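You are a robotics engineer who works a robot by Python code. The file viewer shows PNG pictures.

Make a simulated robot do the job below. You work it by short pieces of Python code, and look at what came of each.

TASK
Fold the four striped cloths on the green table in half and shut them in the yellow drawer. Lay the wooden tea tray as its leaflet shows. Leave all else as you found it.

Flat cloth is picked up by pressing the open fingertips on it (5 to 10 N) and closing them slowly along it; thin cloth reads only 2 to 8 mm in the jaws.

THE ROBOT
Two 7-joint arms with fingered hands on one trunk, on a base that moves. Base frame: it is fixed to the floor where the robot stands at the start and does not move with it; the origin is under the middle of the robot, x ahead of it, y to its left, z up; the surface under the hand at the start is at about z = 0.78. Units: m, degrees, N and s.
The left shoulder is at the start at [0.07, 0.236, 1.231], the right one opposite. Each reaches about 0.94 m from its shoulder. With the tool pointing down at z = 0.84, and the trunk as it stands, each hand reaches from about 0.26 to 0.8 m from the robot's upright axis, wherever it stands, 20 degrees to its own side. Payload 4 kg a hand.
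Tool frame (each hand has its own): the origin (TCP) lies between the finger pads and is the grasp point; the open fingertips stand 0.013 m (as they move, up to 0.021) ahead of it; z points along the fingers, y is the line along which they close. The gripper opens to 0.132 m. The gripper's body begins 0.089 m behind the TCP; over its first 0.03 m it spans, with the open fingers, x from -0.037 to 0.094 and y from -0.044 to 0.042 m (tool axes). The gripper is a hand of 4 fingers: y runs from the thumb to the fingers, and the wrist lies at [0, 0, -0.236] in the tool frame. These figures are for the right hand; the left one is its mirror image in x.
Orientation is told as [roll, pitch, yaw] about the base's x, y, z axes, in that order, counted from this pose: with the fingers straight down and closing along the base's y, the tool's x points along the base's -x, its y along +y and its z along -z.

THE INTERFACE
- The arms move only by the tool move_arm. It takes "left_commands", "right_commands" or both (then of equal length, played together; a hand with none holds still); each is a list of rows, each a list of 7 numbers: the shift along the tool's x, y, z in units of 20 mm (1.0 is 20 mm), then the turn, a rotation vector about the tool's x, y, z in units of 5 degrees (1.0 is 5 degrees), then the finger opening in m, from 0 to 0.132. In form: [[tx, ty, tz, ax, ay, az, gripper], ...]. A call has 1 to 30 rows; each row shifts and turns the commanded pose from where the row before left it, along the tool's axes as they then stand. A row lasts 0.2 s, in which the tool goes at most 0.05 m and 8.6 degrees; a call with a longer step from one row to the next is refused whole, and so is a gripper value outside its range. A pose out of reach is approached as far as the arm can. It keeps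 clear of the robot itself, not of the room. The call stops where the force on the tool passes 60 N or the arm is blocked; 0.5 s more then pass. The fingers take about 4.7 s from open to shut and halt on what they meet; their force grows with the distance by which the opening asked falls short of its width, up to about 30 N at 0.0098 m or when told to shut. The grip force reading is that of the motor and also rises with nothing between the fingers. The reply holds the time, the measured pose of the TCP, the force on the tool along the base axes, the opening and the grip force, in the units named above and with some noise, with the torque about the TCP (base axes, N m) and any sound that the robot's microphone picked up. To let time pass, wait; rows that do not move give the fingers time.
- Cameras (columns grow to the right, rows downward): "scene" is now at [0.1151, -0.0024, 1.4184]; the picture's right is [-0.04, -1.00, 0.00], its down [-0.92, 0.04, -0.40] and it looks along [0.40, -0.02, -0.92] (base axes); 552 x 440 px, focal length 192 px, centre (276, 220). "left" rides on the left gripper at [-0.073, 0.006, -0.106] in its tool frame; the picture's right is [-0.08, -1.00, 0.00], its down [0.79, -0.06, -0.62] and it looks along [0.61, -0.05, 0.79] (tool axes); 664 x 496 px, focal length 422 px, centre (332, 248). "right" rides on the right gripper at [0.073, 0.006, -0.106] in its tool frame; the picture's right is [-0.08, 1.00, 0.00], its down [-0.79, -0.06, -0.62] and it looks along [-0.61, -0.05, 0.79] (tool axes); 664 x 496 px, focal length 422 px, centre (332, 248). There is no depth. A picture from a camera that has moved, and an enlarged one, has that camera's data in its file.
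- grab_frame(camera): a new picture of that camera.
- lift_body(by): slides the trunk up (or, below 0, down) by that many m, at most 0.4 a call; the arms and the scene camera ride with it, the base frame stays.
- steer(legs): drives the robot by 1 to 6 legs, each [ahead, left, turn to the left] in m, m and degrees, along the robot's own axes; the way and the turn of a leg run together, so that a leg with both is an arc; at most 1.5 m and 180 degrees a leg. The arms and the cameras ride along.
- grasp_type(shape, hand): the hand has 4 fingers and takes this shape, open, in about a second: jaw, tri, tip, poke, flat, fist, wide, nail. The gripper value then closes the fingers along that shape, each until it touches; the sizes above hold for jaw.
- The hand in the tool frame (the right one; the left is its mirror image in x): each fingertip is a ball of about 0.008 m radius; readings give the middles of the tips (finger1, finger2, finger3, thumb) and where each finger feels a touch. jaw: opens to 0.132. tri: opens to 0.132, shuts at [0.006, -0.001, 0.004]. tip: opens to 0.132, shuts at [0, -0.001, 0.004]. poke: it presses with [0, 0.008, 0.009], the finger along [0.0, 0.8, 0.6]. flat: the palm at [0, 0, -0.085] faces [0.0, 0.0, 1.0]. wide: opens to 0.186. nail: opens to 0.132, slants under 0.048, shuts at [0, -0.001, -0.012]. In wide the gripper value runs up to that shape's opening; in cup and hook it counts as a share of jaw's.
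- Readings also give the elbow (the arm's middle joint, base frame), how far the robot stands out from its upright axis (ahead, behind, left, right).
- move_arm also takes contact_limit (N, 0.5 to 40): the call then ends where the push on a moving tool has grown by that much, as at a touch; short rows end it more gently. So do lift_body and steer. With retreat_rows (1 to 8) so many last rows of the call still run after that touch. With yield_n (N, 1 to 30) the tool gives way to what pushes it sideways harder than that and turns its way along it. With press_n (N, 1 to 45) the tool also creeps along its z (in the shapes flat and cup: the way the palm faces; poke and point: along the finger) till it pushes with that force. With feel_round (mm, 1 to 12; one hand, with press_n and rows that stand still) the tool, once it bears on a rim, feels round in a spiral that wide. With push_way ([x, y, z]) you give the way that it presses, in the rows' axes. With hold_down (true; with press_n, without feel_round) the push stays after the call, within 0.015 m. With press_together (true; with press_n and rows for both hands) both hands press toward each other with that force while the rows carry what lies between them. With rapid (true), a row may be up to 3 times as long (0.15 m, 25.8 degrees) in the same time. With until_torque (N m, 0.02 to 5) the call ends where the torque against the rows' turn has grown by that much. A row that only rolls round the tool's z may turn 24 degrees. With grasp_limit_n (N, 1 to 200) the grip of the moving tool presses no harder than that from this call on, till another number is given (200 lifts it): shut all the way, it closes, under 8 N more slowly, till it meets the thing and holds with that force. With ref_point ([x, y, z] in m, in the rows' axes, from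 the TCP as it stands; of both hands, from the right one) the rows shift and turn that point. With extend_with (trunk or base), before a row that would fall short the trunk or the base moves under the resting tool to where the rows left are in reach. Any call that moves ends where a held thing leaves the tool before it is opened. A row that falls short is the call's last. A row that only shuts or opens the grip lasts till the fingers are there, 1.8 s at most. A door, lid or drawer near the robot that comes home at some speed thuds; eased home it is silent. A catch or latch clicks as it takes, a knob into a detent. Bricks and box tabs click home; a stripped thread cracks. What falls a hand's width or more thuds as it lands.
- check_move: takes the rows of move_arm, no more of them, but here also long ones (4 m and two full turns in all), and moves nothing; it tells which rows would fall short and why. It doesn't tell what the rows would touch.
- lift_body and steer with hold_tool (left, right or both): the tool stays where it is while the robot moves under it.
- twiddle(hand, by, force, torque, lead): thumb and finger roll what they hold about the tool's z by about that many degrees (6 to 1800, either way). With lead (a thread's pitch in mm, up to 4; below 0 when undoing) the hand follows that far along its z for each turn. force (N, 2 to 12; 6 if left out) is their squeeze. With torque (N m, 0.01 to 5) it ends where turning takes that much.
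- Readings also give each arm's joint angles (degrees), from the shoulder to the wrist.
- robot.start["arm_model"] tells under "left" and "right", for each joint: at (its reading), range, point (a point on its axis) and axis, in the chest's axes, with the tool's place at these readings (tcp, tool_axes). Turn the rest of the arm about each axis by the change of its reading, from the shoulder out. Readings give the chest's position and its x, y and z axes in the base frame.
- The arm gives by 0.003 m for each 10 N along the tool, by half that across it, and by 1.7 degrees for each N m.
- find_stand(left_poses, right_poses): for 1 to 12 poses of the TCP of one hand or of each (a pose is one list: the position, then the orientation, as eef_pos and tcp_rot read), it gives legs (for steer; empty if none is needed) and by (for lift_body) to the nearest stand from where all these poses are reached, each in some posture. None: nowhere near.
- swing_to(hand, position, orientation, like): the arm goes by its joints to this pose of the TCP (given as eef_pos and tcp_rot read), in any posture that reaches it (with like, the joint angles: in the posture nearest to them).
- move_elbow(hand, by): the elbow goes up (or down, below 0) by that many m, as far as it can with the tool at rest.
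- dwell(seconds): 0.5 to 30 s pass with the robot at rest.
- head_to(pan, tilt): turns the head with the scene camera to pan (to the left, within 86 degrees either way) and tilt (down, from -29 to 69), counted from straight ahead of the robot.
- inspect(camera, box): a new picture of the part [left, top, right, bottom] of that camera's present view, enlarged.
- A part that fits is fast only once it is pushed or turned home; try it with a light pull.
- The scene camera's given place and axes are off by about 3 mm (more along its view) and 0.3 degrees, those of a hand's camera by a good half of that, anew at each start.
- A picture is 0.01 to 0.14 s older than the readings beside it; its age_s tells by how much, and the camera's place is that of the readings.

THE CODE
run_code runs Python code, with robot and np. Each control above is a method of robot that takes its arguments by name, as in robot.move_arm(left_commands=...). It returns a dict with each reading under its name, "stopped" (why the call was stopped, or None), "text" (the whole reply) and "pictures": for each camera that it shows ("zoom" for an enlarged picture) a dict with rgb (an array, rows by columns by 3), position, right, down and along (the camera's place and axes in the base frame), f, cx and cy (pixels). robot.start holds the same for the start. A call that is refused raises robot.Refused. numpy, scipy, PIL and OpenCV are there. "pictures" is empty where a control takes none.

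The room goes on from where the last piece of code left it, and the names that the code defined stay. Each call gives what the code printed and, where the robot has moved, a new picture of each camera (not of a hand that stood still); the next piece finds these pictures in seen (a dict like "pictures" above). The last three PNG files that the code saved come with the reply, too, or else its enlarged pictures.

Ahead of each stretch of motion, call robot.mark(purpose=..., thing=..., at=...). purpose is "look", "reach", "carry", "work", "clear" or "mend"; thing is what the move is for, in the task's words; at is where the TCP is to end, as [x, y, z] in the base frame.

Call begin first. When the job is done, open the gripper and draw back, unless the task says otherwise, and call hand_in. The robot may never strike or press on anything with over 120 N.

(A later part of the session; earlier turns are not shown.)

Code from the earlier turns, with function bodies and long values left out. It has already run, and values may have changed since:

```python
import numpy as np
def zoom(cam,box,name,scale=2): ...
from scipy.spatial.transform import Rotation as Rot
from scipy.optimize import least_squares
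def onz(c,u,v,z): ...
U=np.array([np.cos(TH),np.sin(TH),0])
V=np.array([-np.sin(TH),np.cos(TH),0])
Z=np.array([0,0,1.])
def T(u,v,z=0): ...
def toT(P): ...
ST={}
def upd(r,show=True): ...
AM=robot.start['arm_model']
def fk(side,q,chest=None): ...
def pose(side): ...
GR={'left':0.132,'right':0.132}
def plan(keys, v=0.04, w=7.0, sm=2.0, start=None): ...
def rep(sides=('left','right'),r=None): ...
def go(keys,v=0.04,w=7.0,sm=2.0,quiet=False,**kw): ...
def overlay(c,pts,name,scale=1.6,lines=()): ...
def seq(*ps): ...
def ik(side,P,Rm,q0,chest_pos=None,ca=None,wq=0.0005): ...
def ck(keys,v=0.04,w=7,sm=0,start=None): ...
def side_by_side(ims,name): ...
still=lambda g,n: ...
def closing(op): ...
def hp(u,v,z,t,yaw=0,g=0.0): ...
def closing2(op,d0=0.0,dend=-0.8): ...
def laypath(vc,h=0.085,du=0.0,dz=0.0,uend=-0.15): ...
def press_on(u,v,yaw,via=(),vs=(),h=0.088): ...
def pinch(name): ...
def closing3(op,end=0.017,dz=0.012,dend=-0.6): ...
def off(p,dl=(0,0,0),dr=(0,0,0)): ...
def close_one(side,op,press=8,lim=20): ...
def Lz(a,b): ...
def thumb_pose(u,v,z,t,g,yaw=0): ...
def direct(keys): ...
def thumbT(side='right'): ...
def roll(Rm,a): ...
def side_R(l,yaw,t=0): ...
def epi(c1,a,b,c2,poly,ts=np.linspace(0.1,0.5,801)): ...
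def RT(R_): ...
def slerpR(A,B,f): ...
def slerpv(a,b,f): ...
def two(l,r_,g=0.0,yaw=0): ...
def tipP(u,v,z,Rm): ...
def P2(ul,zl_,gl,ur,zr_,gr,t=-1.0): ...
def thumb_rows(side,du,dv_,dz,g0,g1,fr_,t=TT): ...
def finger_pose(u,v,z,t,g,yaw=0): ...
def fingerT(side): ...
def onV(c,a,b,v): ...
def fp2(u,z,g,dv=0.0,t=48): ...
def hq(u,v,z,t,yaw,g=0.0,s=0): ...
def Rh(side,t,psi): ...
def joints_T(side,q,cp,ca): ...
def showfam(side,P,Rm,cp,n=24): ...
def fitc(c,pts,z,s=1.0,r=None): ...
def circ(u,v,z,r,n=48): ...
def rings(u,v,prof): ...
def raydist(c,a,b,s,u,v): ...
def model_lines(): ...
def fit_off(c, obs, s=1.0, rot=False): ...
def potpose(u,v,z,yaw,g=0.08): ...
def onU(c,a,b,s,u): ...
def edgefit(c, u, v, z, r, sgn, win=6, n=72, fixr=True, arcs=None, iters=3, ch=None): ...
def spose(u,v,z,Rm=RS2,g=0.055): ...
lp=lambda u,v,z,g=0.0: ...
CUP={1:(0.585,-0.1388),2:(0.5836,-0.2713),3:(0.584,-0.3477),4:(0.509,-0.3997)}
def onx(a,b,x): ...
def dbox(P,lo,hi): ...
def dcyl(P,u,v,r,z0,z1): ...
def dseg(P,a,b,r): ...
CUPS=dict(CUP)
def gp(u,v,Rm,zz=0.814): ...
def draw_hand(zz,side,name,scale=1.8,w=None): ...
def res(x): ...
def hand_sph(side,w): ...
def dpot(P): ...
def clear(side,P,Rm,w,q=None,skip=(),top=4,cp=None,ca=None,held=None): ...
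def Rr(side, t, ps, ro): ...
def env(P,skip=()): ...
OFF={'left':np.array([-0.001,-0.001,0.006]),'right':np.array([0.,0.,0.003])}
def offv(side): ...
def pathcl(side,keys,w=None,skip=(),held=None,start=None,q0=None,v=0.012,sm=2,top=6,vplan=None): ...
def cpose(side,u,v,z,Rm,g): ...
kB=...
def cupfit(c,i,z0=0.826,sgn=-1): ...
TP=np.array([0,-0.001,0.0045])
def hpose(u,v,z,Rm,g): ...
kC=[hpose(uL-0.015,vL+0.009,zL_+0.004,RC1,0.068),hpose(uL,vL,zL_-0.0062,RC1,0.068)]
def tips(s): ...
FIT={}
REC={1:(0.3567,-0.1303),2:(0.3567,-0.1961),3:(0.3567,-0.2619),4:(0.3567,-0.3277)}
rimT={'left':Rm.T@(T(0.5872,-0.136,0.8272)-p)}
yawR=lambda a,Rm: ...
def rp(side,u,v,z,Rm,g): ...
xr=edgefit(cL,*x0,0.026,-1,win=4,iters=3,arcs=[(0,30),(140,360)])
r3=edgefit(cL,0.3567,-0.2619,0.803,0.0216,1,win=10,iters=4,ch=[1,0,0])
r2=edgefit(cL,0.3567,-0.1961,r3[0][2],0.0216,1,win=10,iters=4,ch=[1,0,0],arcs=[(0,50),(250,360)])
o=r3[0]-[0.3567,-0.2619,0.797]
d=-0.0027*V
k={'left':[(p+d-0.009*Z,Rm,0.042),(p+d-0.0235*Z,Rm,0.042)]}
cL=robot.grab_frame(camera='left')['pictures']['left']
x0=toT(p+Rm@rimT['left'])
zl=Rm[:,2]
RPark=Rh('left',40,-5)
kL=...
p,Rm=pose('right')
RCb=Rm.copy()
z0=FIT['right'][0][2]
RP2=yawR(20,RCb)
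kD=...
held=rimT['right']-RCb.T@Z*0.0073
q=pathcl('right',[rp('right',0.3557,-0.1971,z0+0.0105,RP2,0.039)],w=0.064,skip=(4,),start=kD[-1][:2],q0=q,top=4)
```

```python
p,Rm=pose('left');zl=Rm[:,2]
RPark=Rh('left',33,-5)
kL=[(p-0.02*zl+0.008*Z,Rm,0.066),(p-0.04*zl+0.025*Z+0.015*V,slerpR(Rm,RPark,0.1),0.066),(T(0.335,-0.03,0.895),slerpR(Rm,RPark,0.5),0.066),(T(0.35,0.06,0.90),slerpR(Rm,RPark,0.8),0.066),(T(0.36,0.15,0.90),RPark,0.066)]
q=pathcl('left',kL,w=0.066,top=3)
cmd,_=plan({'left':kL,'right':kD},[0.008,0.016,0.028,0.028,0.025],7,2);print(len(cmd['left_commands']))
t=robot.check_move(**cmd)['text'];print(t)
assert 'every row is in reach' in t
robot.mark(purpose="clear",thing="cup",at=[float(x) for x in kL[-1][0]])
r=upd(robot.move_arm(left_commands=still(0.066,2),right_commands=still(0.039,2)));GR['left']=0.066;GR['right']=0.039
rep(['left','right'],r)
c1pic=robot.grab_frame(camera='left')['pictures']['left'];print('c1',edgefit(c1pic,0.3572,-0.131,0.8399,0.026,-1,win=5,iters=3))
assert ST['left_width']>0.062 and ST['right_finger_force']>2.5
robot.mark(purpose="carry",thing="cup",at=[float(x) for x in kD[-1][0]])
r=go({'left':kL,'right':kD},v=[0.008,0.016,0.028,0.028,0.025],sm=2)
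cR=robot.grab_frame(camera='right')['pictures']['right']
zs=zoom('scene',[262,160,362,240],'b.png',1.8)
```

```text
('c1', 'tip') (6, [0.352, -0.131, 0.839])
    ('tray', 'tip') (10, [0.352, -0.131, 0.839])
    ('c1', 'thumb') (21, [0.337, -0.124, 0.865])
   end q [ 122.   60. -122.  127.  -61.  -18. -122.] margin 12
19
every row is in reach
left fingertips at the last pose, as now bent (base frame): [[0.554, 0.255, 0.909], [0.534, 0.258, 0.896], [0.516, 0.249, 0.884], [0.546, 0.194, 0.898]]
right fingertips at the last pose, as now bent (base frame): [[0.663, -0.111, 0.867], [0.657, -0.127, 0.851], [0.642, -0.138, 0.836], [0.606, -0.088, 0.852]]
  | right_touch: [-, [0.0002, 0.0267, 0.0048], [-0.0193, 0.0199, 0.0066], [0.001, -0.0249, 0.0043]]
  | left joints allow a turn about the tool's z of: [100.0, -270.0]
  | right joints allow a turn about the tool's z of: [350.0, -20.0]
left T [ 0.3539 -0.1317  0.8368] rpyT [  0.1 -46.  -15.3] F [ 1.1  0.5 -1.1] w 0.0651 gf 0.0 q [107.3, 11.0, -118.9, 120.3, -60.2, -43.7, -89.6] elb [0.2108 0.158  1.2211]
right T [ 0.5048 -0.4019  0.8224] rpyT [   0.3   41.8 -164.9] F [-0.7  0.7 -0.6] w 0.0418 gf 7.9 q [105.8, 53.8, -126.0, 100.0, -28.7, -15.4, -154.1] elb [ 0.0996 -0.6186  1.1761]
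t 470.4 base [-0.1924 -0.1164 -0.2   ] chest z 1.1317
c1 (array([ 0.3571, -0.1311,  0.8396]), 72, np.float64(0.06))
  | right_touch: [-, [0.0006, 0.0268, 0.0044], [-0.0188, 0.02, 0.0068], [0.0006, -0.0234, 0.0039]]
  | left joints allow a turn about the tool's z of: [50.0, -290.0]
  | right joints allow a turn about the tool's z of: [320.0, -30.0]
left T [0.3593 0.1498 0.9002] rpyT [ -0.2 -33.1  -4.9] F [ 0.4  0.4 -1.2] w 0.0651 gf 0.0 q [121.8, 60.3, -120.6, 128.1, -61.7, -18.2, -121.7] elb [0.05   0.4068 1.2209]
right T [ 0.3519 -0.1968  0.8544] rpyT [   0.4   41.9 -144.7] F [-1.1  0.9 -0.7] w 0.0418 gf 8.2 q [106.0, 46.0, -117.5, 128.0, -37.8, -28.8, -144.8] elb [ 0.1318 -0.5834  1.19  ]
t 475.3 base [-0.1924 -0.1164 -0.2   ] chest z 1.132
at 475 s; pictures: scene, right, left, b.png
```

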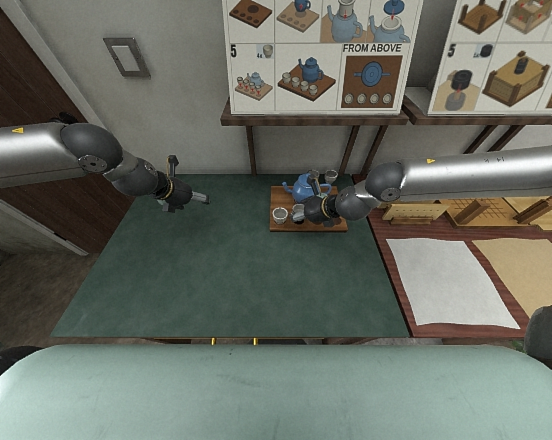

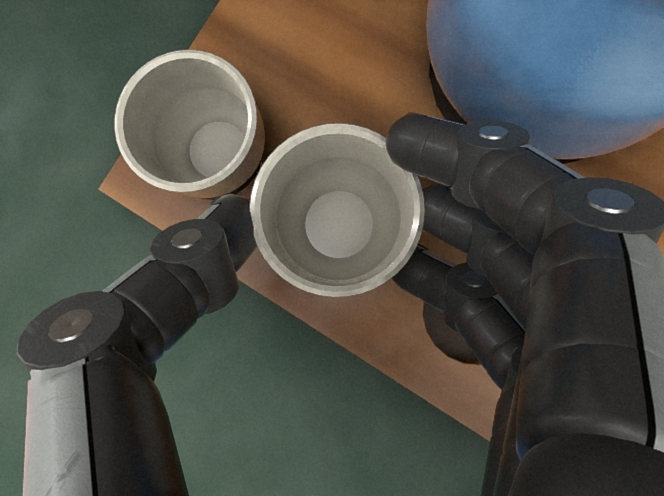

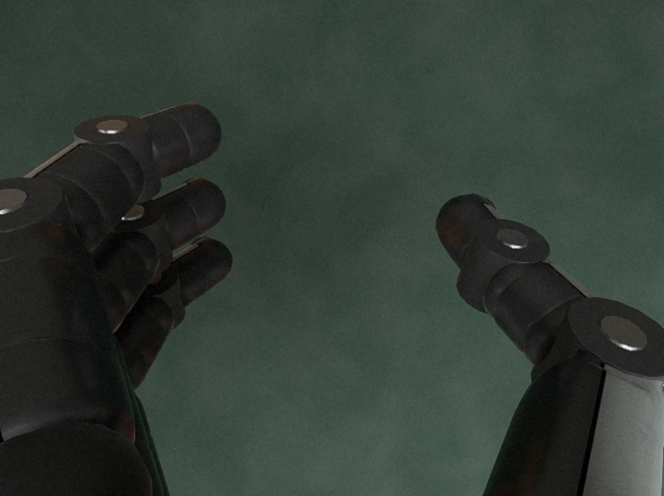

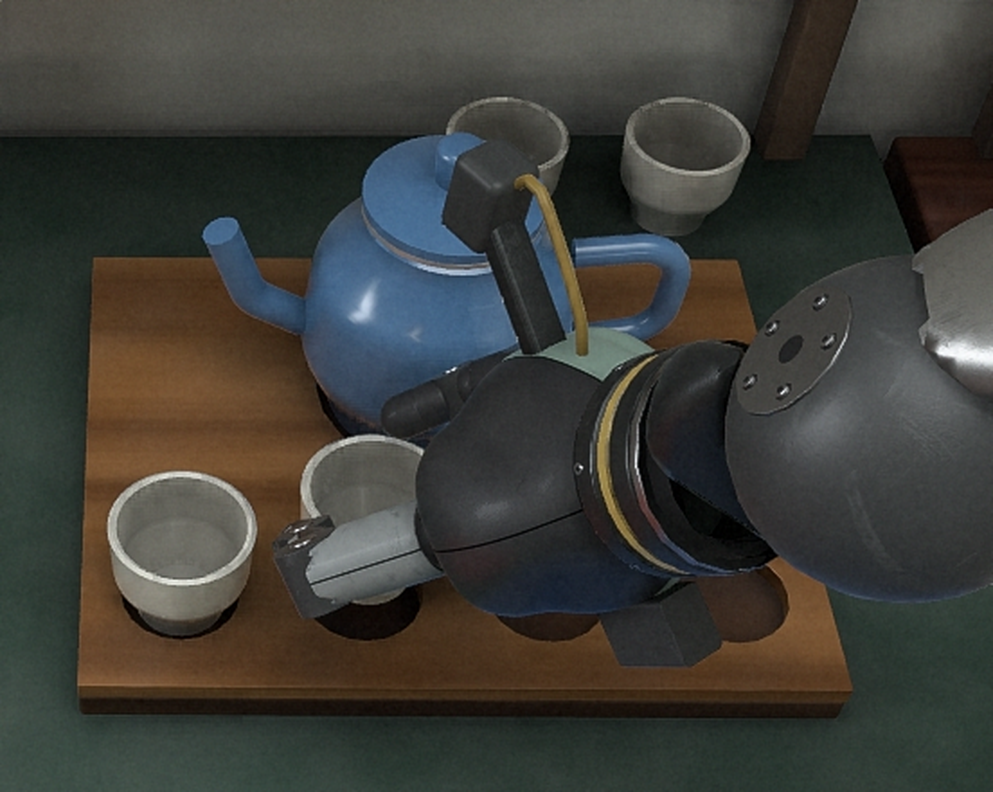

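```python
p,Rm=pose('right');x0=toT(p+Rm@rimT['right']);print('rim model',x0)
xr=edgefit(cR,*x0,0.026,-1,win=4,iters=3,arcs=[(0,300)]);print('rim',xr)
bt=edgefit(cR,xr[0][0],xr[0][1],xr[0][2]-0.037,0.013,-1,win=6,iters=3);print('bottom',bt)
n1=edgefit(cR,0.356,-0.131,0.8365,0.026,-1,win=10,iters=4);print('c1',n1)
s1=edgefit(zs,0.3567,-0.1303,0.8318,0.026,-1,win=10,iters=4);print('c1 scene',s1)
print('corner',toT(onz(cR,99,188,n1[0][2]-0.0348)),'front edge',toT(onz(cR,490,441,n1[0][2]-0.0348)))
print('scene corner',toT(onz(zs,78/1.8,687/1.8,0.797)),toT(onz(zs,853/1.8,690/1.8,0.797)))
o=n1[0]-s1[0];print(o)
overlay(cR,[T(0.3146+o[0],-0.095+o[1],0.797+o[2])],'a.png',1.6,lines=[circ(u+o[0],v+o[1],0.797+o[2],0.0216) for u,v in REC.values()]+rings(xr[0][0],xr[0][1],[(xr[0][2],0.026),(xr[0][2]-0.037,0.013)]))
```

```text
rim model [ 0.356  -0.1966  0.8581]
rim (array([ 0.3559, -0.1963,  0.8584]), 61, np.float64(0.06))
bottom (array([ 0.3556, -0.1961,  0.8212]), 72, np.float64(0.05))
c1 (array([ 0.3575, -0.1305,  0.8373]), 72, np.float64(0.06))
c1 scene (array([ 0.3601, -0.1309,  0.8292]), 72, np.float64(0.11))
corner [ 0.3155 -0.0948  0.8025] front edge [ 0.3134 -0.2941  0.8025]
scene corner [ 0.3145 -0.0948  0.797 ] [ 0.314  -0.3636  0.797 ]
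[-0.0026  0.0004  0.0081]
at 475 s; pictures: a.png
```

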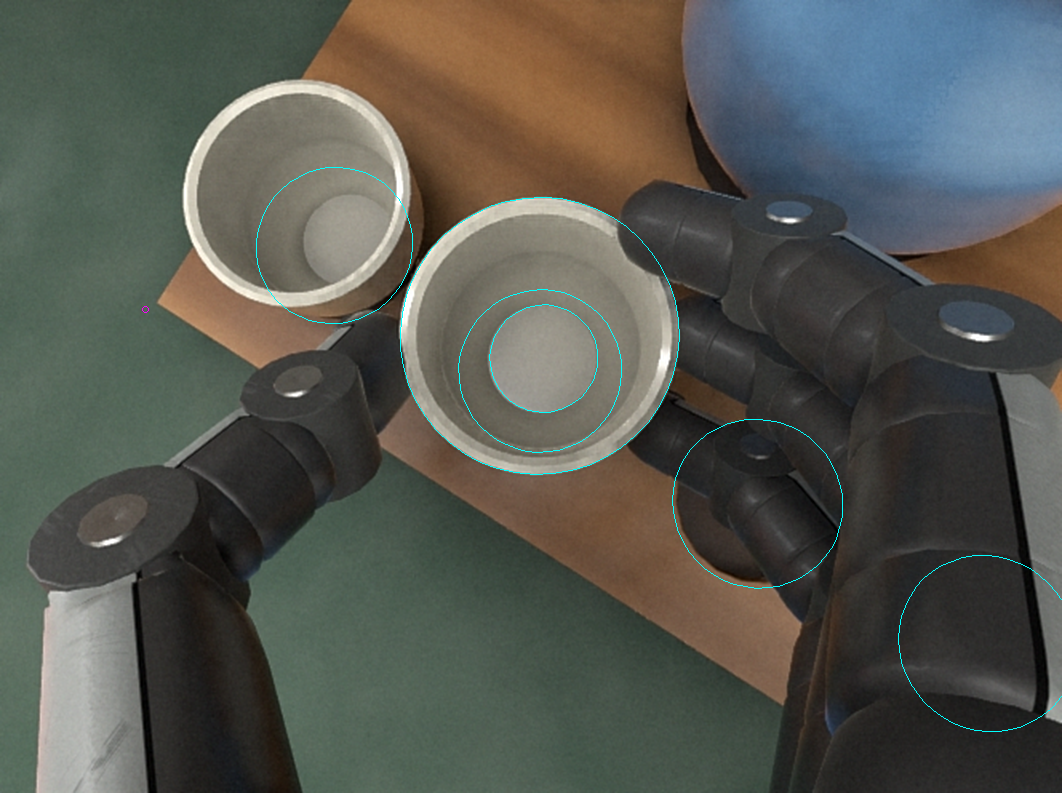

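```python
p,Rm=pose('right');rimT['right']=Rm.T@(T(*xr[0])-p)
d=0.0004*U
k={'right':[(p+d-0.0235*Z,Rm,0.039)]}
robot.mark(purpose="carry",thing="cup",at=[float(x) for x in p+d-0.021*Z])
r=go(k,v=0.004,sm=0,contact_limit=2)
cR=robot.grab_frame(camera='right')['pictures']['right']
p,Rm=pose('right');x0=toT(p+Rm@rimT['right']);print('rim model',x0)
print('rim',edgefit(cR,*x0,0.026,-1,win=4,iters=3,arcs=[(0,300)]))
print('c1',edgefit(cR,*n1[0],0.026,-1,win=6,iters=4))
```

```text
STOPPED: stopped in row 6 (right hand): the force on the tool changed by as much as was asked; the commanded pose now lies on the row's line, as far along as the tool got
  | right_touch: [-, [0.0002, 0.0273, 0.0048], [-0.019, 0.0208, 0.008], [0.0008, -0.024, 0.0042]]
  | right joints allow a turn about the tool's z of: [330.0, -30.0]
  | stopped in row 6 (right hand): the force on the tool changed by as much as was asked; the commanded pose now lies on the row's line, as far along as the tool got
right T [ 0.3518 -0.1966  0.8338] rpyT [   0.5   41.9 -144.8] F [-1.   0.7 -0.3] w 0.0415 gf 7.7 q [104.0, 45.4, -119.7, 126.9, -34.3, -30.6, -147.3] elb [ 0.137  -0.5806  1.1799]
t 477.3 base [-0.1924 -0.1164 -0.2   ] chest z 1.1312
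rim model [ 0.3559 -0.1961  0.8378]
rim (array([ 0.3559, -0.1963,  0.8377]), 61, np.float64(0.05))
c1 (array([ 0.3574, -0.1304,  0.837 ]), 72, np.float64(0.06))
at 477 s; pictures: scene, right
```

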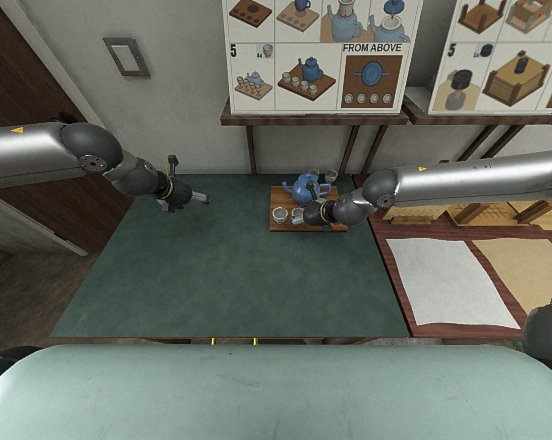

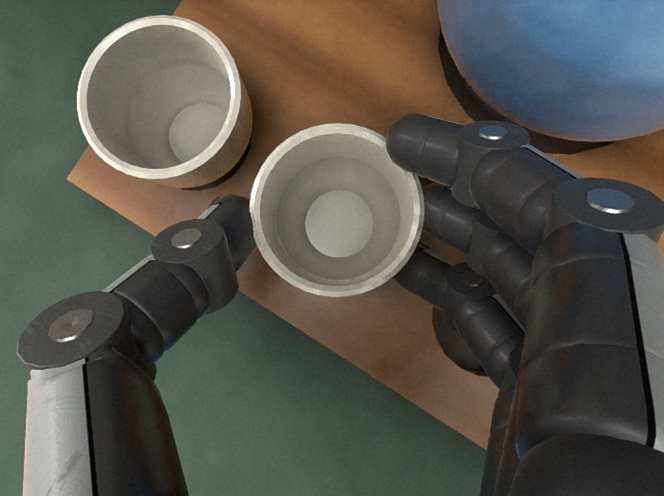

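```python
CUPS[4]=REC[2]
def shelfd(side,q,cp,ca):
    J=joints_T(side,q,cp-offv(side),ca);X=np.array([J[3]*t+J[4]*(1-t) for t in np.linspace(0,0.6,13)]);E=env(X)
    return min(E['shelf'].min(),E['shelf2'].min(),E['brk'].min()),J[4]
cp=np.array(ST['chest position']);ca=np.array(ST['chest axes']).T
cpl=np.array([0.0888,-0.1881,1.1311])
print('left at c1 grasp',shelfd('left',np.array([99.1,12.6,-123.0,73.9,-25.1,-11.1,-143.5]),cpl,ca))
qa=np.array([106.8,22.7,-122.6,90.8,-28.4,-14.9,-140.4])
_,path=plan({'left':kC},0.004,3,1,{'left':kB[-1][:2]})
print([round(shelfd('left',ik('left',P,Rm,qa,cpl,ca)[0],cpl,ca)[0],4) for P,Rm in path['left']])
def ikq3(side,P,Rm,q0,q3,cp,ca):
    Pc=ca.T@(P-cp);Rc=ca.T@Rm;lo,hi=np.array(AM[side]['range']).T
    def f(q):
        p,Rt,_=fk(side,q);return np.concatenate([(p-Pc)*10,Rot.from_matrix(Rt@Rc.T).as_rotvec()*2,[np.radians(q[2]-q3)]])
    s=least_squares(f,np.clip(q0,lo+.01,hi-.01),bounds=(lo,hi));return s.x,np.abs(s.fun).max()
q0=np.array([99,32,-122,78,-27,-3,-151.])
for t,ps in ((42,28),(46,32)):
  Rm=Rh('right',t,ps);P=cpose('right',*CUP[2],0.8155,Rm,0)[0]
  for dv in (0,0.12,-0.12):
    for dz in (0,-0.15):
      o=[]
      for q3 in (-110,-125,-143):
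        c_=cp+dz*Z+dv*V;q,e=ikq3('right',P,Rm,q0,q3,c_,ca);o.append((q3,round(shelfd('right',q,c_,ca)[0]*1000),round(e,3),q.round()[[1,4,5,6]].tolist()))
      print(t,ps,dv,dz,o)
```

```text
left at c1 grasp (np.float64(0.06170953564750077), array([ 0.3936, -0.0211,  1.0478]))
[np.float64(0.0707), np.float64(0.0691), np.float64(0.0676), np.float64(0.0663), np.float64(0.0651), np.float64(0.0641), np.float64(0.0632), np.float64(0.0625), np.float64(0.0619), np.float64(0.0616), np.float64(0.0614), np.float64(0.0614), np.float64(0.0616), np.float64(0.0619), np.float64(0.062), np.float64(0.062), np.float64(0.0622), np.float64(0.0625), np.float64(0.063), np.float64(0.0634)]
42 28 0 0 [(-110, 53, np.float64(0.0), [36.0, -32.0, -5.0, -165.0]), (-125, 55, np.float64(0.0), [32.0, -24.0, -2.0, -156.0]), (-143, 58, np.float64(0.0), [26.0, -12.0, 1.0, -144.0])]
42 28 0 -0.15 [(-110, 59, np.float64(0.0), [36.0, -44.0, 3.0, -158.0]), (-125, 64, np.float64(0.0), [33.0, -34.0, 8.0, -150.0]), (-143, 70, np.float64(0.0), [26.0, -20.0, 12.0, -139.0])]
42 28 0.12 0 [(-110, 58, np.float64(0.044), [46.0, -30.0, 4.0, -172.0]), (-125, 61, np.float64(0.0), [44.0, -23.0, 7.0, -167.0]), (-143, 65, np.float64(0.0), [38.0, -11.0, 10.0, -156.0])]
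42 28 0.12 -0.15 [(-110, 63, np.float64(0.0), [47.0, -45.0, 10.0, -170.0]), (-125, 68, np.float64(0.0), [44.0, -35.0, 15.0, -163.0]), (-143, 74, np.float64(0.0), [39.0, -22.0, 18.0, -153.0])]
42 28 -0.12 0 [(-110, 49, np.float64(0.0), [21.0, -35.0, -10.0, -156.0]), (-125, 51, np.float64(0.0), [17.0, -26.0, -6.0, -145.0]), (-143, 55, np.float64(0.0), [10.0, -14.0, -2.0, -131.0])]
42 28 -0.12 -0.15 [(-110, 56, np.float64(0.0), [21.0, -45.0, -0.0, -148.0]), (-125, 63, np.float64(0.0), [18.0, -34.0, 5.0, -138.0]), (-143, 69, np.float64(0.0), [10.0, -19.0, 10.0, -125.0])]
46 32 0 0 [(-110, 71, np.float64(0.0), [38.0, -26.0, -3.0, -170.0]), (-125, 72, np.float64(0.0), [35.0, -18.0, -1.0, -162.0]), (-143, 74, np.float64(0.0), [28.0, -6.0, 1.0, -150.0])]
46 32 0 -0.15 [(-110, 75, np.float64(0.0), [39.0, -38.0, 4.0, -162.0]), (-125, 79, np.float64(0.0), [36.0, -29.0, 7.0, -155.0]), (-143, 84, np.float64(0.0), [29.0, -15.0, 10.0, -144.0])]
46 32 0.12 0 [(-110, 74, np.float64(0.116), [47.0, -23.0, 7.0, -172.0]), (-125, 79, np.float64(0.0), [46.0, -17.0, 10.0, -171.0]), (-143, 82, np.float64(0.0), [40.0, -5.0, 11.0, -160.0])]
46 32 0.12 -0.15 [(-110, 81, np.float64(0.036), [49.0, -38.0, 12.0, -172.0]), (-125, 84, np.float64(0.0), [47.0, -30.0, 16.0, -167.0]), (-143, 90, np.float64(0.0), [42.0, -17.0, 19.0, -157.0])]
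46 32 -0.12 0 [(-110, 66, np.float64(0.0), [24.0, -28.0, -10.0, -161.0]), (-125, 67, np.float64(0.0), [21.0, -20.0, -7.0, -151.0]), (-143, 67, np.float64(0.0), [13.0, -8.0, -4.0, -137.0])]
46 32 -0.12 -0.15 [(-110, 71, np.float64(0.0), [25.0, -39.0, -2.0, -152.0]), (-125, 76, np.float64(0.0), [21.0, -29.0, 3.0, -143.0]), (-143, 81, np.float64(0.0), [14.0, -14.0, 7.0, -130.0])]
at 477 s; pictures: none, as the robot has not moved
```

```python
import contextlib
@contextlib.contextmanager
def lowered(dz):
    old=ST['chest position'];ST['chest position']=list(np.array(old)+dz*Z)
    try: yield
    finally: ST['chest position']=old
def lower_q(side,P,Rm,q,dz):
    for d in np.linspace(0,dz,11)[1:]:
        with lowered(d): q,e1,e2=ik(side,P,Rm,q)
    return q,round(e1,4)
print('left',lower_q('left',*pose('left'),np.array(ST['left_joint angles']),-0.2))
W1=(T(0.385,-0.385,0.875),Rh('right',45,24),0.066)
qw,e1,e2=ik('right',W1[0],W1[1],np.array(ST['right_joint angles']));print(qw.round())
qw,e=lower_q('right',W1[0],W1[1],qw,-0.2);print(qw.round(),e)
with lowered(-0.2):
    cp=np.array(ST['chest position']);best=[]
    for t in (40,42,44,46):
      for ps in (24,28,32,36):
        for ro in (0,4):
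          for fw in (0,0.003):
            Rm=Rr('right',t,ps,ro);f=np.cos(np.radians(ps))*U+np.sin(np.radians(ps))*V
            P=cpose('right',*CUP[2],0.8155,Rm,0)[0]+fw*f
            q,e1,e2=ik('right',P,Rm,qw)
            cl=clear('right',P-offv('right'),Rm,0.060,None,(2,3),top=4);sd=round(shelfd('right',q,cp,ca)[0]*1000)
            best.append((min(cl[0][0],sd-66),t,ps,ro,fw,sd,q.round()[[2,6]].tolist(),cl))
    for b in sorted(best,reverse=True)[:12]: print(b)
    best=[]
    for t in (42,45,48):
      for ps in (15,20,25,30):
            Rm=Rr('right',t,ps,0);P=cpose('right',*CUP[3],0.8155,Rm,0)[0];q,e1,e2=ik('right',P,Rm,qw)
            cl=clear('right',P-offv('right'),Rm,0.063,None,(3,),top=4);sd=round(shelfd('right',q,cp,ca)[0]*1000)
            best.append((min(cl[0][0],sd-66),t,ps,sd,q.round()[[2,6]].tolist(),cl))
    for b in sorted(best,reverse=True)[:6]: print(b)
```

```text
left (array([ 141.5623,   54.9609, -109.6689,  117.8689,  -78.7132,    8.7537, -122.2039]), np.float64(0.0))
[ 110.   74. -120.  124.  -36.  -18. -163.]
[ 132.   70. -107.  121.  -63.    2. -148.] 0.0
(4, 44, 28, 4, 0.003, 70, [-109.0, -153.0], [(4, 'pot', 'thumb'), (5, 'handle', 'box'), (9, 'table', 'tip'), (13, 'wall', 'tip')])
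(3, 46, 28, 4, 0.003, 79, [-108.0, -153.0], [(3, 'handle', 'box'), (3, 'pot', 'thumb'), (8, 'table', 'tip'), (14, 'wall', 'tip')])
(2, 44, 32, 4, 0.003, 68, [-109.0, -158.0], [(3, 'pot', 'thumb'), (9, 'table', 'tip'), (11, 'wall', 'tip'), (12, 'handle', 'box')])
(2, 44, 28, 4, 0, 71, [-109.0, -153.0], [(2, 'pot', 'thumb'), (4, 'handle', 'box'), (9, 'table', 'tip'), (16, 'wall', 'tip')])
(1, 46, 32, 4, 0.003, 77, [-109.0, -158.0], [(1, 'pot', 'thumb'), (8, 'table', 'tip'), (10, 'handle', 'palm'), (12, 'wall', 'tip')])
(1, 44, 28, 0, 0.003, 70, [-109.0, -157.0], [(1, 'pot', 'thumb'), (8, 'handle', 'box'), (11, 'table', 'tip'), (12, 'wall', 'tip')])
(1, 44, 24, 0, 0.003, 71, [-109.0, -153.0], [(1, 'handle', 'box'), (2, 'pot', 'thumb'), (11, 'table', 'tip'), (14, 'wall', 'tip')])
(0, 46, 36, 4, 0.003, 75, [-109.0, -162.0], [(0, 'pot', 'thumb'), (8, 'table', 'tip'), (10, 'wall', 'tip'), (11, 'handle', 'palm')])
(0, 46, 28, 4, 0, 80, [-108.0, -153.0], [(0, 'pot', 'thumb'), (3, 'handle', 'box'), (8, 'table', 'tip'), (16, 'wall', 'tip')])
(0, 46, 28, 0, 0.003, 79, [-109.0, -157.0], [(0, 'pot', 'thumb'), (7, 'handle', 'box'), (10, 'table', 'tip'), (13, 'wall', 'tip')])
(0, 44, 36, 4, 0.003, 66, [-109.0, -162.0], [(1, 'pot', 'thumb'), (9, 'table', 'tip'), (10, 'wall', 'tip'), (14, 'handle', 'palm')])
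(0, 44, 36, 4, 0, 68, [-109.0, -162.0], [(0, 'pot', 'thumb'), (9, 'table', 'tip'), (12, 'handle', 'palm'), (12, 'wall', 'tip')])
(5, 48, 20, 95, [-110.0, -156.0], [(5, 'post', 'tip'), (7, 'c2', 'thumb'), (10, 'table', 'tip'), (19, 'wall', 'tip')])
(5, 48, 15, 96, [-110.0, -150.0], [(5, 'c2', 'thumb'), (6, 'post', 'tip'), (10, 'table', 'tip'), (18, 'handle', 'palm')])
(5, 45, 15, 82, [-110.0, -150.0], [(5, 'c2', 'thumb'), (6, 'post', 'tip'), (10, 'table', 'tip'), (21, 'handle', 'palm')])
(4, 45, 20, 82, [-111.0, -155.0], [(4, 'post', 'tip'), (7, 'c2', 'thumb'), (10, 'table', 'tip'), (18, 'wall', 'tip')])
(3, 42, 15, 69, [-111.0, -150.0], [(5, 'c2', 'thumb'), (5, 'post', 'tip'), (11, 'table', 'tip'), (20, 'wall', 'tip')])
(2, 48, 25, 92, [-110.0, -161.0], [(2, 'post', 'fing'), (9, 'c2', 'thumb'), (10, 'table', 'tip'), (16, 'wall', 'tip')])
at 477 s; pictures: none, as the robot has not moved
```

```python
_clear0=clear
def clear(side,P,Rm,w,q=None,skip=(),top=4,cp=None,ca=None,held=None):
    out=_clear0(side,P,Rm,w,None,skip,40,cp,ca,held)
    if q is not None:
        d,_=shelfd(side,q,np.array(ST['chest position']),np.array(ST['chest axes']).T);out.append((round(d*1000-62),'shelf','forearm(62)'))
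    return sorted(out)[:top]
p,Rm=pose('right');zr=Rm[:,2]
RC3=Rh('right',48,17);u,v=CUP[3]
kA=[(p-0.018*zr+0.010*Z,Rm,0.062),(T(0.335,-0.25,0.878),Rh('right',43,32),0.064),(T(0.365,-0.36,0.88),Rh('right',45,22),0.064),(T(0.44,-0.405,0.875),RC3,0.064),cpose('right',0.535,-0.378,0.85,RC3,0.064)]
q=pathcl('right',kA,w=0.063,top=7)
kB=[cpose('right',u-0.018,v-0.0055,0.827,RC3,0.063),cpose('right',u,v,0.8155,RC3,0.063)]
q=pathcl('right',kB,start=kA[-1][:2],q0=q,top=7,v=0.004)
ck({'right':kA+kB})
```

```text
('c4', 'tip') (2, [0.351, -0.197, 0.837])
    ('c1', 'thumb') (6, [0.351, -0.197, 0.837])
    ('tray', 'tip') (8, [0.351, -0.197, 0.837])
    ('pot', 'tip') (17, [0.351, -0.197, 0.837])
    ('c4', 'thumb') (17, [0.341, -0.212, 0.861])
    ('handle', 'thumb') (17, [0.528, -0.382, 0.858])
    ('table', 'tip') (25, [0.351, -0.197, 0.837])
   end q [ 103.   54. -121.   98.  -25.  -15. -158.] margin 11
    ('c3', 'thumb') (5, [0.574, -0.353, 0.827])
    ('c2', 'thumb') (5, [0.58, -0.351, 0.823])
    ('post', 'tip') (6, [0.58, -0.351, 0.823])
    ('table', 'tip') (10, [0.579, -0.351, 0.824])
    ('handle', 'thumb') (15, [0.536, -0.377, 0.854])
    ('wall', 'tip') (21, [0.579, -0.351, 0.824])
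    ('handle', 'palm') (21, [0.577, -0.352, 0.825])
   end q [  97.   43. -120.   85.  -22.  -13. -157.] margin 14
12 ['every row is in reach']
at 477 s; pictures: scene
```

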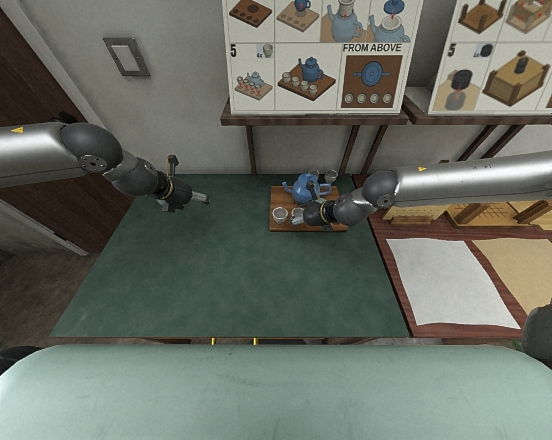

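```python
robot.mark(purpose="clear",thing="cup",at=[float(x) for x in kA[1][0]])
r=upd(robot.move_arm(right_commands=still(0.062,1)));GR['right']=0.062
rep(['right'],r)
assert ST['right_width']>0.058
robot.mark(purpose="reach",thing="cup",at=[float(x) for x in kA[-1][0]])
r=go({'right':kA},v=[0.010,0.022,0.03,0.03,0.02],sm=2)
cR=robot.grab_frame(camera='right')['pictures']['right']
x3=cupfit(cR,3);x2=cupfit(cR,2);print(x3,x2)
overlay(cR,[],'a.png',1.6,lines=rings(*x3[0][:2],[(x3[0][2],0.026)])+rings(*x2[0][:2],[(x2[0][2],0.026)]))
zs=zoom('scene',[262,160,362,240],'b.png',1.8)
```

```text
| right joints allow a turn about the tool's z of: [330.0, -30.0]
right T [ 0.3518 -0.197   0.8339] rpyT [   0.4   41.9 -144.8] F [-0.6  0.8 -0.3] w 0.0614 gf 0.1 q [104.1, 45.5, -119.7, 126.9, -34.3, -30.6, -147.5] elb [ 0.1356 -0.5812  1.18  ]
t 478.8 base [-0.1924 -0.1164 -0.2   ] chest z 1.1312
  | right joints allow a turn about the tool's z of: [360.0, -20.0]
right T [ 0.5316 -0.3807  0.8576] rpyT [   0.4   47.8 -162.9] F [-1.   1.3 -0.3] w 0.0629 gf 0.1 q [103.3, 54.2, -119.7, 99.0, -26.6, -16.3, -158.0] elb [ 0.1006 -0.6188  1.1669]
t 483.1 base [-0.1924 -0.1164 -0.2   ] chest z 1.1301
(array([ 0.5831, -0.3496,  0.8255]), 72, np.float64(0.12)) (array([ 0.5838, -0.2725,  0.8243]), 72, np.float64(0.11))
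at 483 s; pictures: scene, right, a.png, b.png
```

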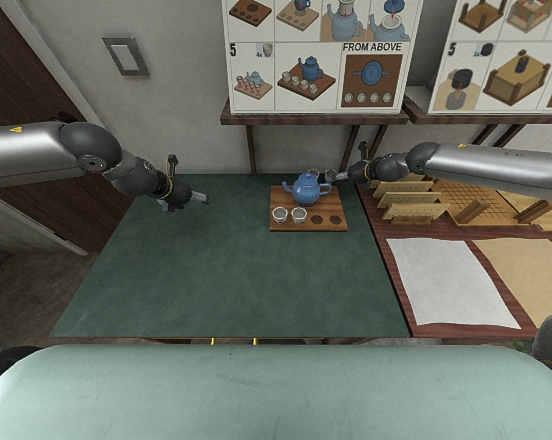

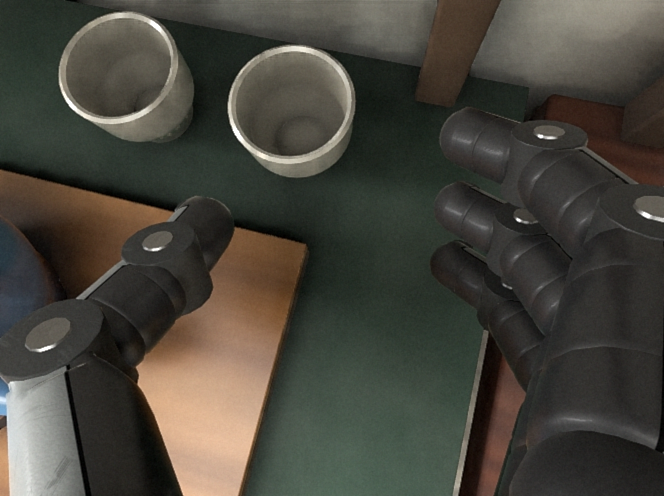

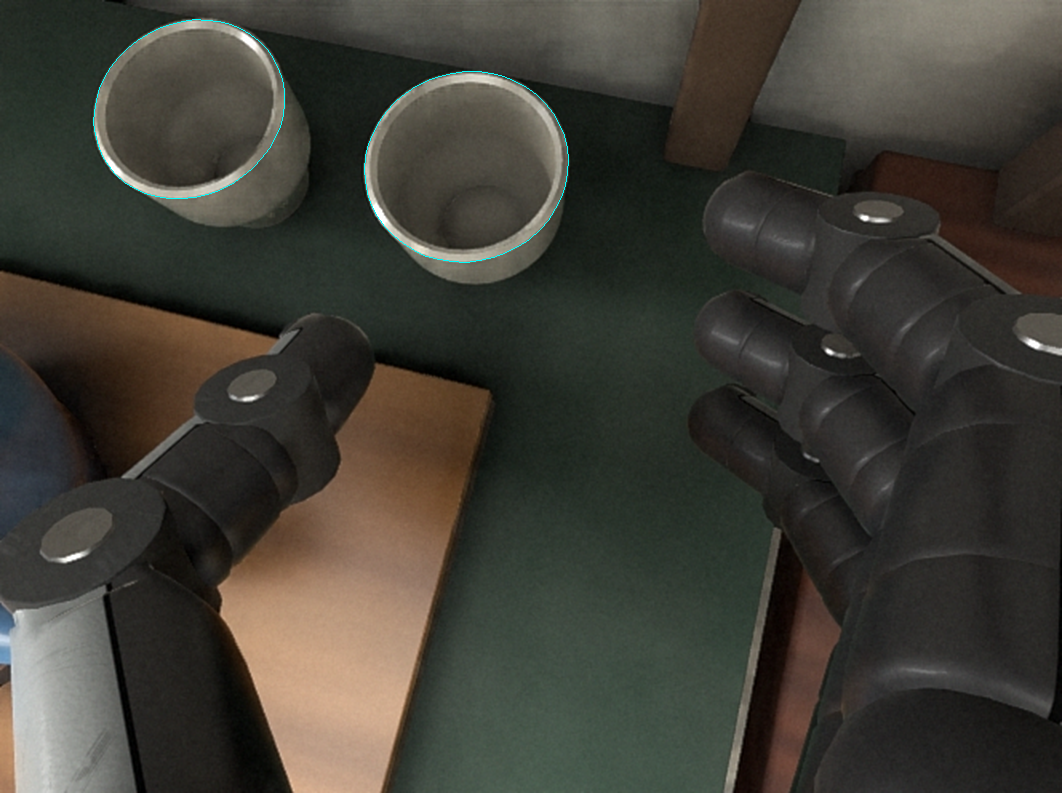

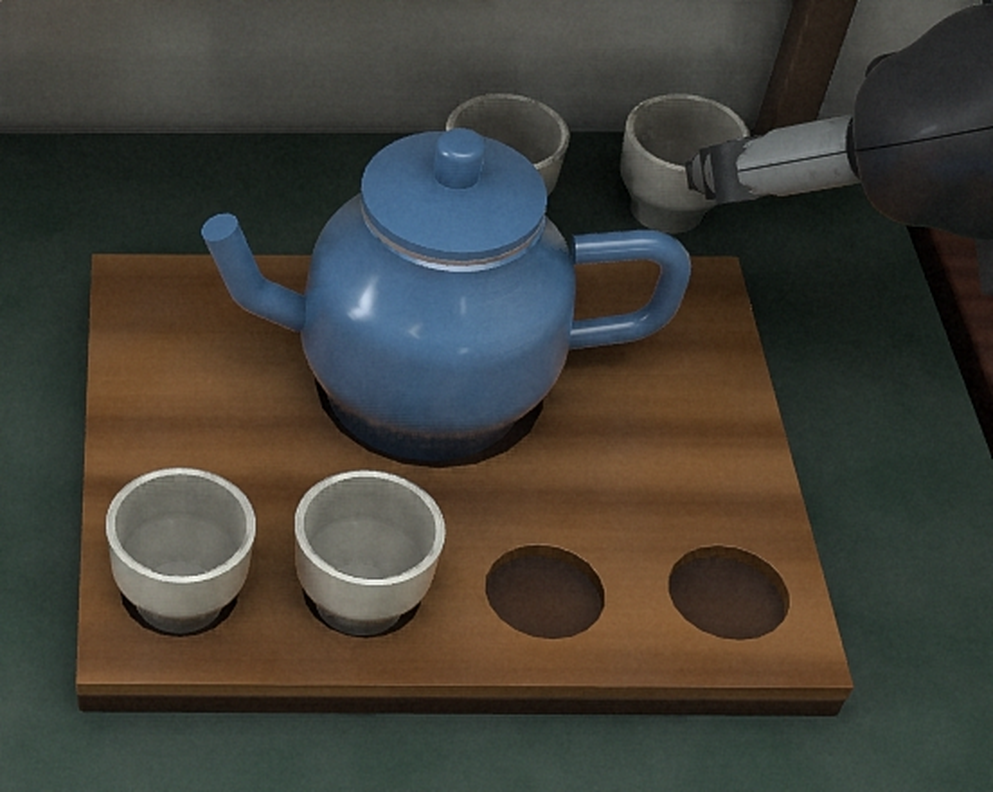

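```python
print('post corner',toT(onz(cR,666/1.6,157/1.6,0.7842)),'tray corner',toT(onz(cR,490/1.6,389/1.6,0.8012)))
u,v,zr_=x3[0]
kB=[hpose(u-0.018,v-0.0055,zr_+0.006,RC3,0.063),hpose(u,v,zr_-0.0052,RC3,0.063)]
q=pathcl('right',kB,top=5,v=0.004)
robot.mark(purpose="reach",thing="cup",at=[float(x) for x in kB[-1][0]])
r=go({'right':kB},v=[0.012,0.008],sm=1,contact_limit=3)
cR=robot.grab_frame(camera='right')['pictures']['right'];cR3=cR
x3b=edgefit(cR,*x3[0],0.026,-1,win=8,iters=4);print(x3b,toT(pose('right')[0]+pose('right')[1]@TP),tips('right'))
off=toT(pose('right')[0]+pose('right')[1]@TP)-x3b[0];print(off)
if not r.get('stopped') and np.hypot(*off[:2])<0.0025 and -0.009<off[2]<-0.0035:
    r=upd(robot.move_arm(right_commands=still(0.039,2),grasp_limit_n=8));GR['right']=0.039;rep(['right'],r)
    cR=robot.grab_frame(camera='right')['pictures']['right']
    FIT['right']=edgefit(cR,*x3b[0],0.026,-1,win=6,iters=4,arcs=[(0,280)]);print(FIT['right'])
    print('bottom',edgefit(cR,*FIT['right'][0][:2],FIT['right'][0][2]-0.037,0.013,-1,win=5,iters=3))
```

```text
post corner [ 0.6195 -0.3993  0.7842] tray corner [ 0.5321 -0.3663  0.8012]
    ('c3', 'thumb') (4, [0.574, -0.354, 0.827])
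    ('post', 'tip') (6, [0.579, -0.352, 0.824])
    ('c2', 'thumb') (6, [0.58, -0.352, 0.823])
    ('table', 'tip') (10, [0.579, -0.352, 0.824])
    ('handle', 'thumb') (15, [0.537, -0.377, 0.854])
   end q [  97.   43. -119.   85.  -22.  -13. -158.] margin 14
  | right joints allow a turn about the tool's z of: [360.0, -30.0]
right T [ 0.5799 -0.3514  0.823 ] rpyT [  -0.2   48.1 -162.8] F [-0.9  1.  -0.3] w 0.0629 gf 0.1 q [97.4, 44.2, -120.0, 86.4, -21.4, -13.5, -157.7] elb [ 0.1448 -0.5756  1.15  ]
t 486.2 base [-0.1924 -0.1164 -0.2   ] chest z 1.1313
(array([ 0.5834, -0.3488,  0.8233]), 72, np.float64(0.23)) [ 0.5828 -0.3494  0.82  ] [array([ 0.6094, -0.3828,  0.8365]), array([ 0.5953, -0.3876,  0.8192]), array([ 0.5808, -0.3934,  0.8017]), array([ 0.5705, -0.3107,  0.8199])]
[-0.0006 -0.0006 -0.0033]
at 486 s; pictures: scene, right
```

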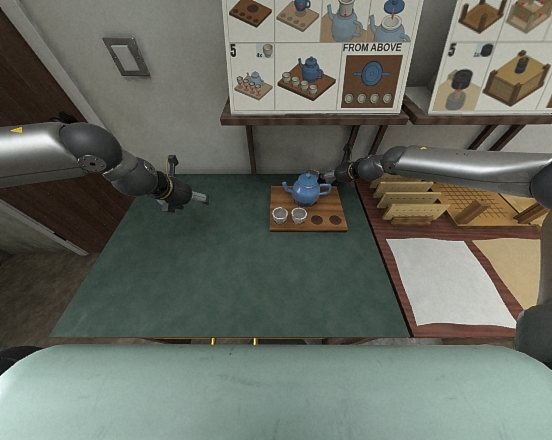

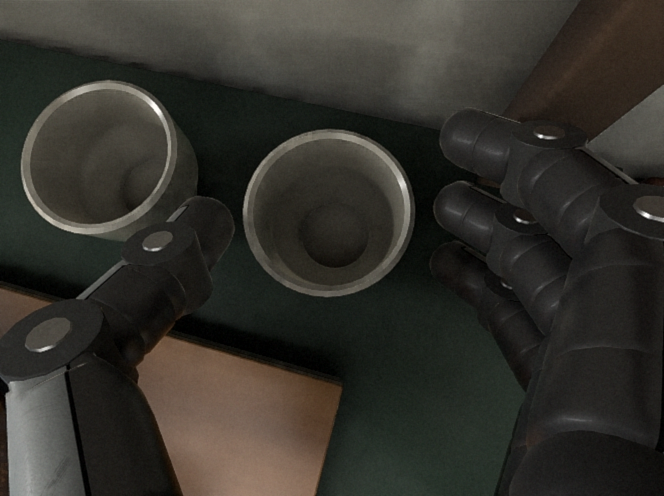

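```python
zz=zoom('right',[220,105,440,320],'a.png',1.3)
for z0 in (0.8255,0.827):
    print(edgefit(zz,0.5831,-0.3494,z0,0.026,-1,win=3,iters=2))
x=edgefit(zz,0.5831,-0.3494,0.8255,0.026,-1,win=3,iters=2)[0]
overlay(zz,[],'a.png',1.6,lines=rings(*x[:2],[(x[2],0.026)]))
print(edgefit(cR,0.5838,-0.2725,0.8243,0.026,-1,win=3,iters=3))
```

```text
(array([ 0.5832, -0.3498,  0.8255]), 72, np.float64(0.03))
(array([ 0.5832, -0.3498,  0.8255]), 72, np.float64(0.03))
(array([ 0.5838, -0.2731,  0.8248]), 72, np.float64(0.07))
at 486 s; pictures: a.png
```

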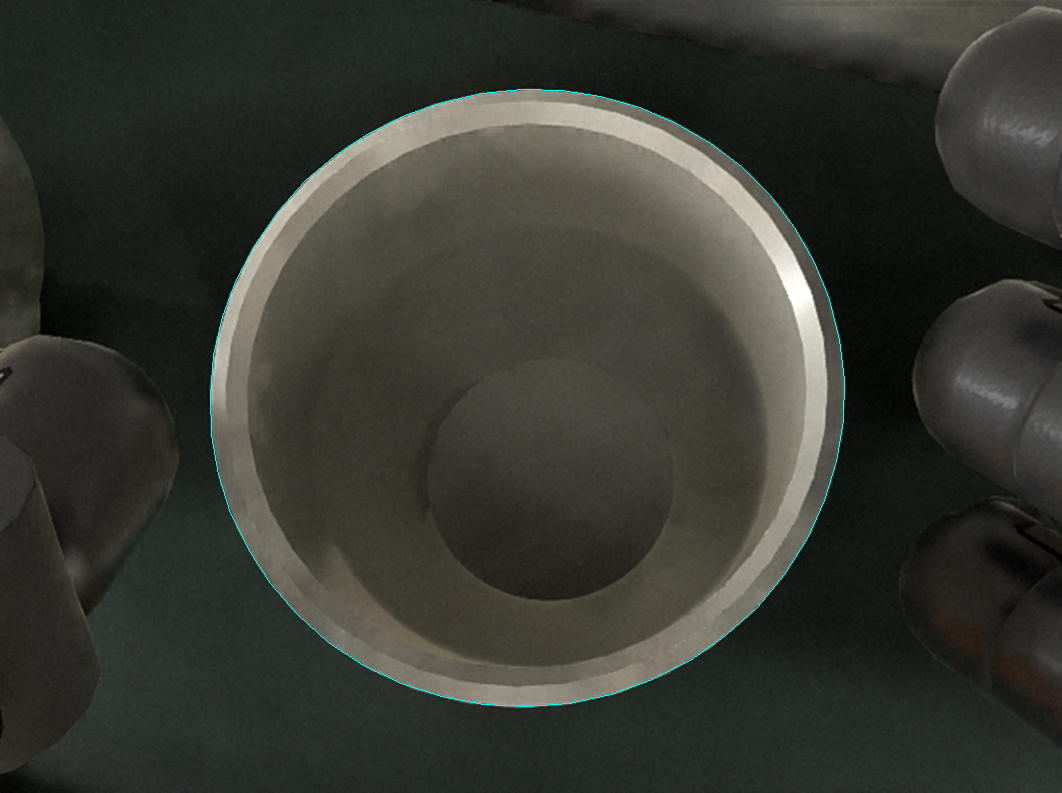

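```python
r=upd(robot.move_arm(right_commands=still(0.039,2),grasp_limit_n=8));GR['right']=0.039;rep(['right'],r)
def rimfit(side,x0,arcs=None,name=None):
    zz=zoom(side,[220,100,450,325],'z.png',1) if name is None else zoom(side,[220,100,450,325],name,1.2)
    x=edgefit(zz,*x0,0.026,-1,win=12,iters=1,arcs=arcs)[0]
    best=None
    for dz in (0,0.0015,0.003):
        f=edgefit(zz,x[0],x[1],x[2]+dz,0.026,-1,win=4,iters=3,arcs=arcs)
        if best is None or f[2]<best[2]: best=f
    b=edgefit(zz,*best[0][:2],best[0][2]-0.037,0.013,-1,win=10,iters=3)
    return best,b,zz
FIT['right'],b,zz=rimfit('right',(0.584,-0.351,0.8255),arcs=[(0,280),(345,360)]);print(FIT['right'],b)
overlay(zz,[],'z.png',1.4,lines=rings(*FIT['right'][0][:2],[(FIT['right'][0][2],0.026),(FIT['right'][0][2]-0.037,0.013)]))
p,Rm=pose('right');RCb=Rm.copy();rimT['right']=Rm.T@(T(*FIT['right'][0])-p);u,v,z0=FIT['right'][0]
RP3=yawR(18,RCb)
kD=[rp('right',u-0.012,v-0.004,z0+0.010,RCb,0.039),rp('right',0.545,-0.380,z0+0.030,RCb,0.039),rp('right',0.47,-0.408,z0+0.04,RCb,0.039),rp('right',0.385,-0.385,z0+0.042,yawR(4,RCb),0.039),rp('right',0.354,-0.32,z0+0.04,yawR(12,RCb),0.039),rp('right',0.356,-0.2625,z0+0.033,RP3,0.039)]
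held=rimT['right']-RCb.T@Z*0.0073
q=pathcl('right',kD,w=0.05,skip=(3,),held=held,top=8)
q=pathcl('right',[rp('right',0.356,-0.2625,z0+0.0115,RP3,0.039)],w=0.062,skip=(3,),start=kD[-1][:2],q0=q,top=4,v=0.003)
ck({'right':kD})
```

```text
| right_touch: [-, [0.0006, 0.0272, 0.0063], [-0.019, 0.0217, 0.0065], [0.0018, -0.0234, 0.0047]]
  | right joints allow a turn about the tool's z of: [360.0, -30.0]
right T [ 0.5796 -0.3515  0.823 ] rpyT [  -0.2   48.1 -162.8] F [-0.8  1.  -0.4] w 0.044 gf 7.6 q [97.4, 44.2, -120.0, 86.5, -21.4, -13.6, -157.7] elb [ 0.1448 -0.5756  1.15  ]
t 487.5 base [-0.1924 -0.1164 -0.2   ] chest z 1.1313
(array([ 0.5841, -0.3531,  0.8262]), 57, np.float64(0.04)) (array([ 0.5834, -0.3527,  0.7911]), 10, np.float64(0.03))
    ('post', 'tip') (11, [0.577, -0.352, 0.825])
    ('table', 'tip') (11, [0.577, -0.352, 0.825])
    ('tray', 'CUP') (12, [0.555, -0.366, 0.842])
    ('c2', 'thumb') (13, [0.577, -0.352, 0.825])
    ('c4', 'CUP') (14, [0.351, -0.262, 0.856])
    ('c4', 'thumb') (14, [0.351, -0.262, 0.856])
    ('handle', 'thumb') (18, [0.527, -0.383, 0.855])
    ('handle', 'palm') (22, [0.577, -0.352, 0.825])
   end q [ 105.   63. -122.  130.  -24.  -26. -165.] margin 7
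    ('tray', 'tip') (4, [0.351, -0.262, 0.834])
    ('c4', 'thumb') (5, [0.351, -0.262, 0.843])
    ('table', 'tip') (21, [0.351, -0.262, 0.834])
    ('pot', 'tip') (34, [0.351, -0.262, 0.843])
   end q [ 102.   62. -124.  129.  -20.  -27. -168.] margin 4
9 ['every row is in reach']
at 488 s; pictures: scene, right, z.png
```

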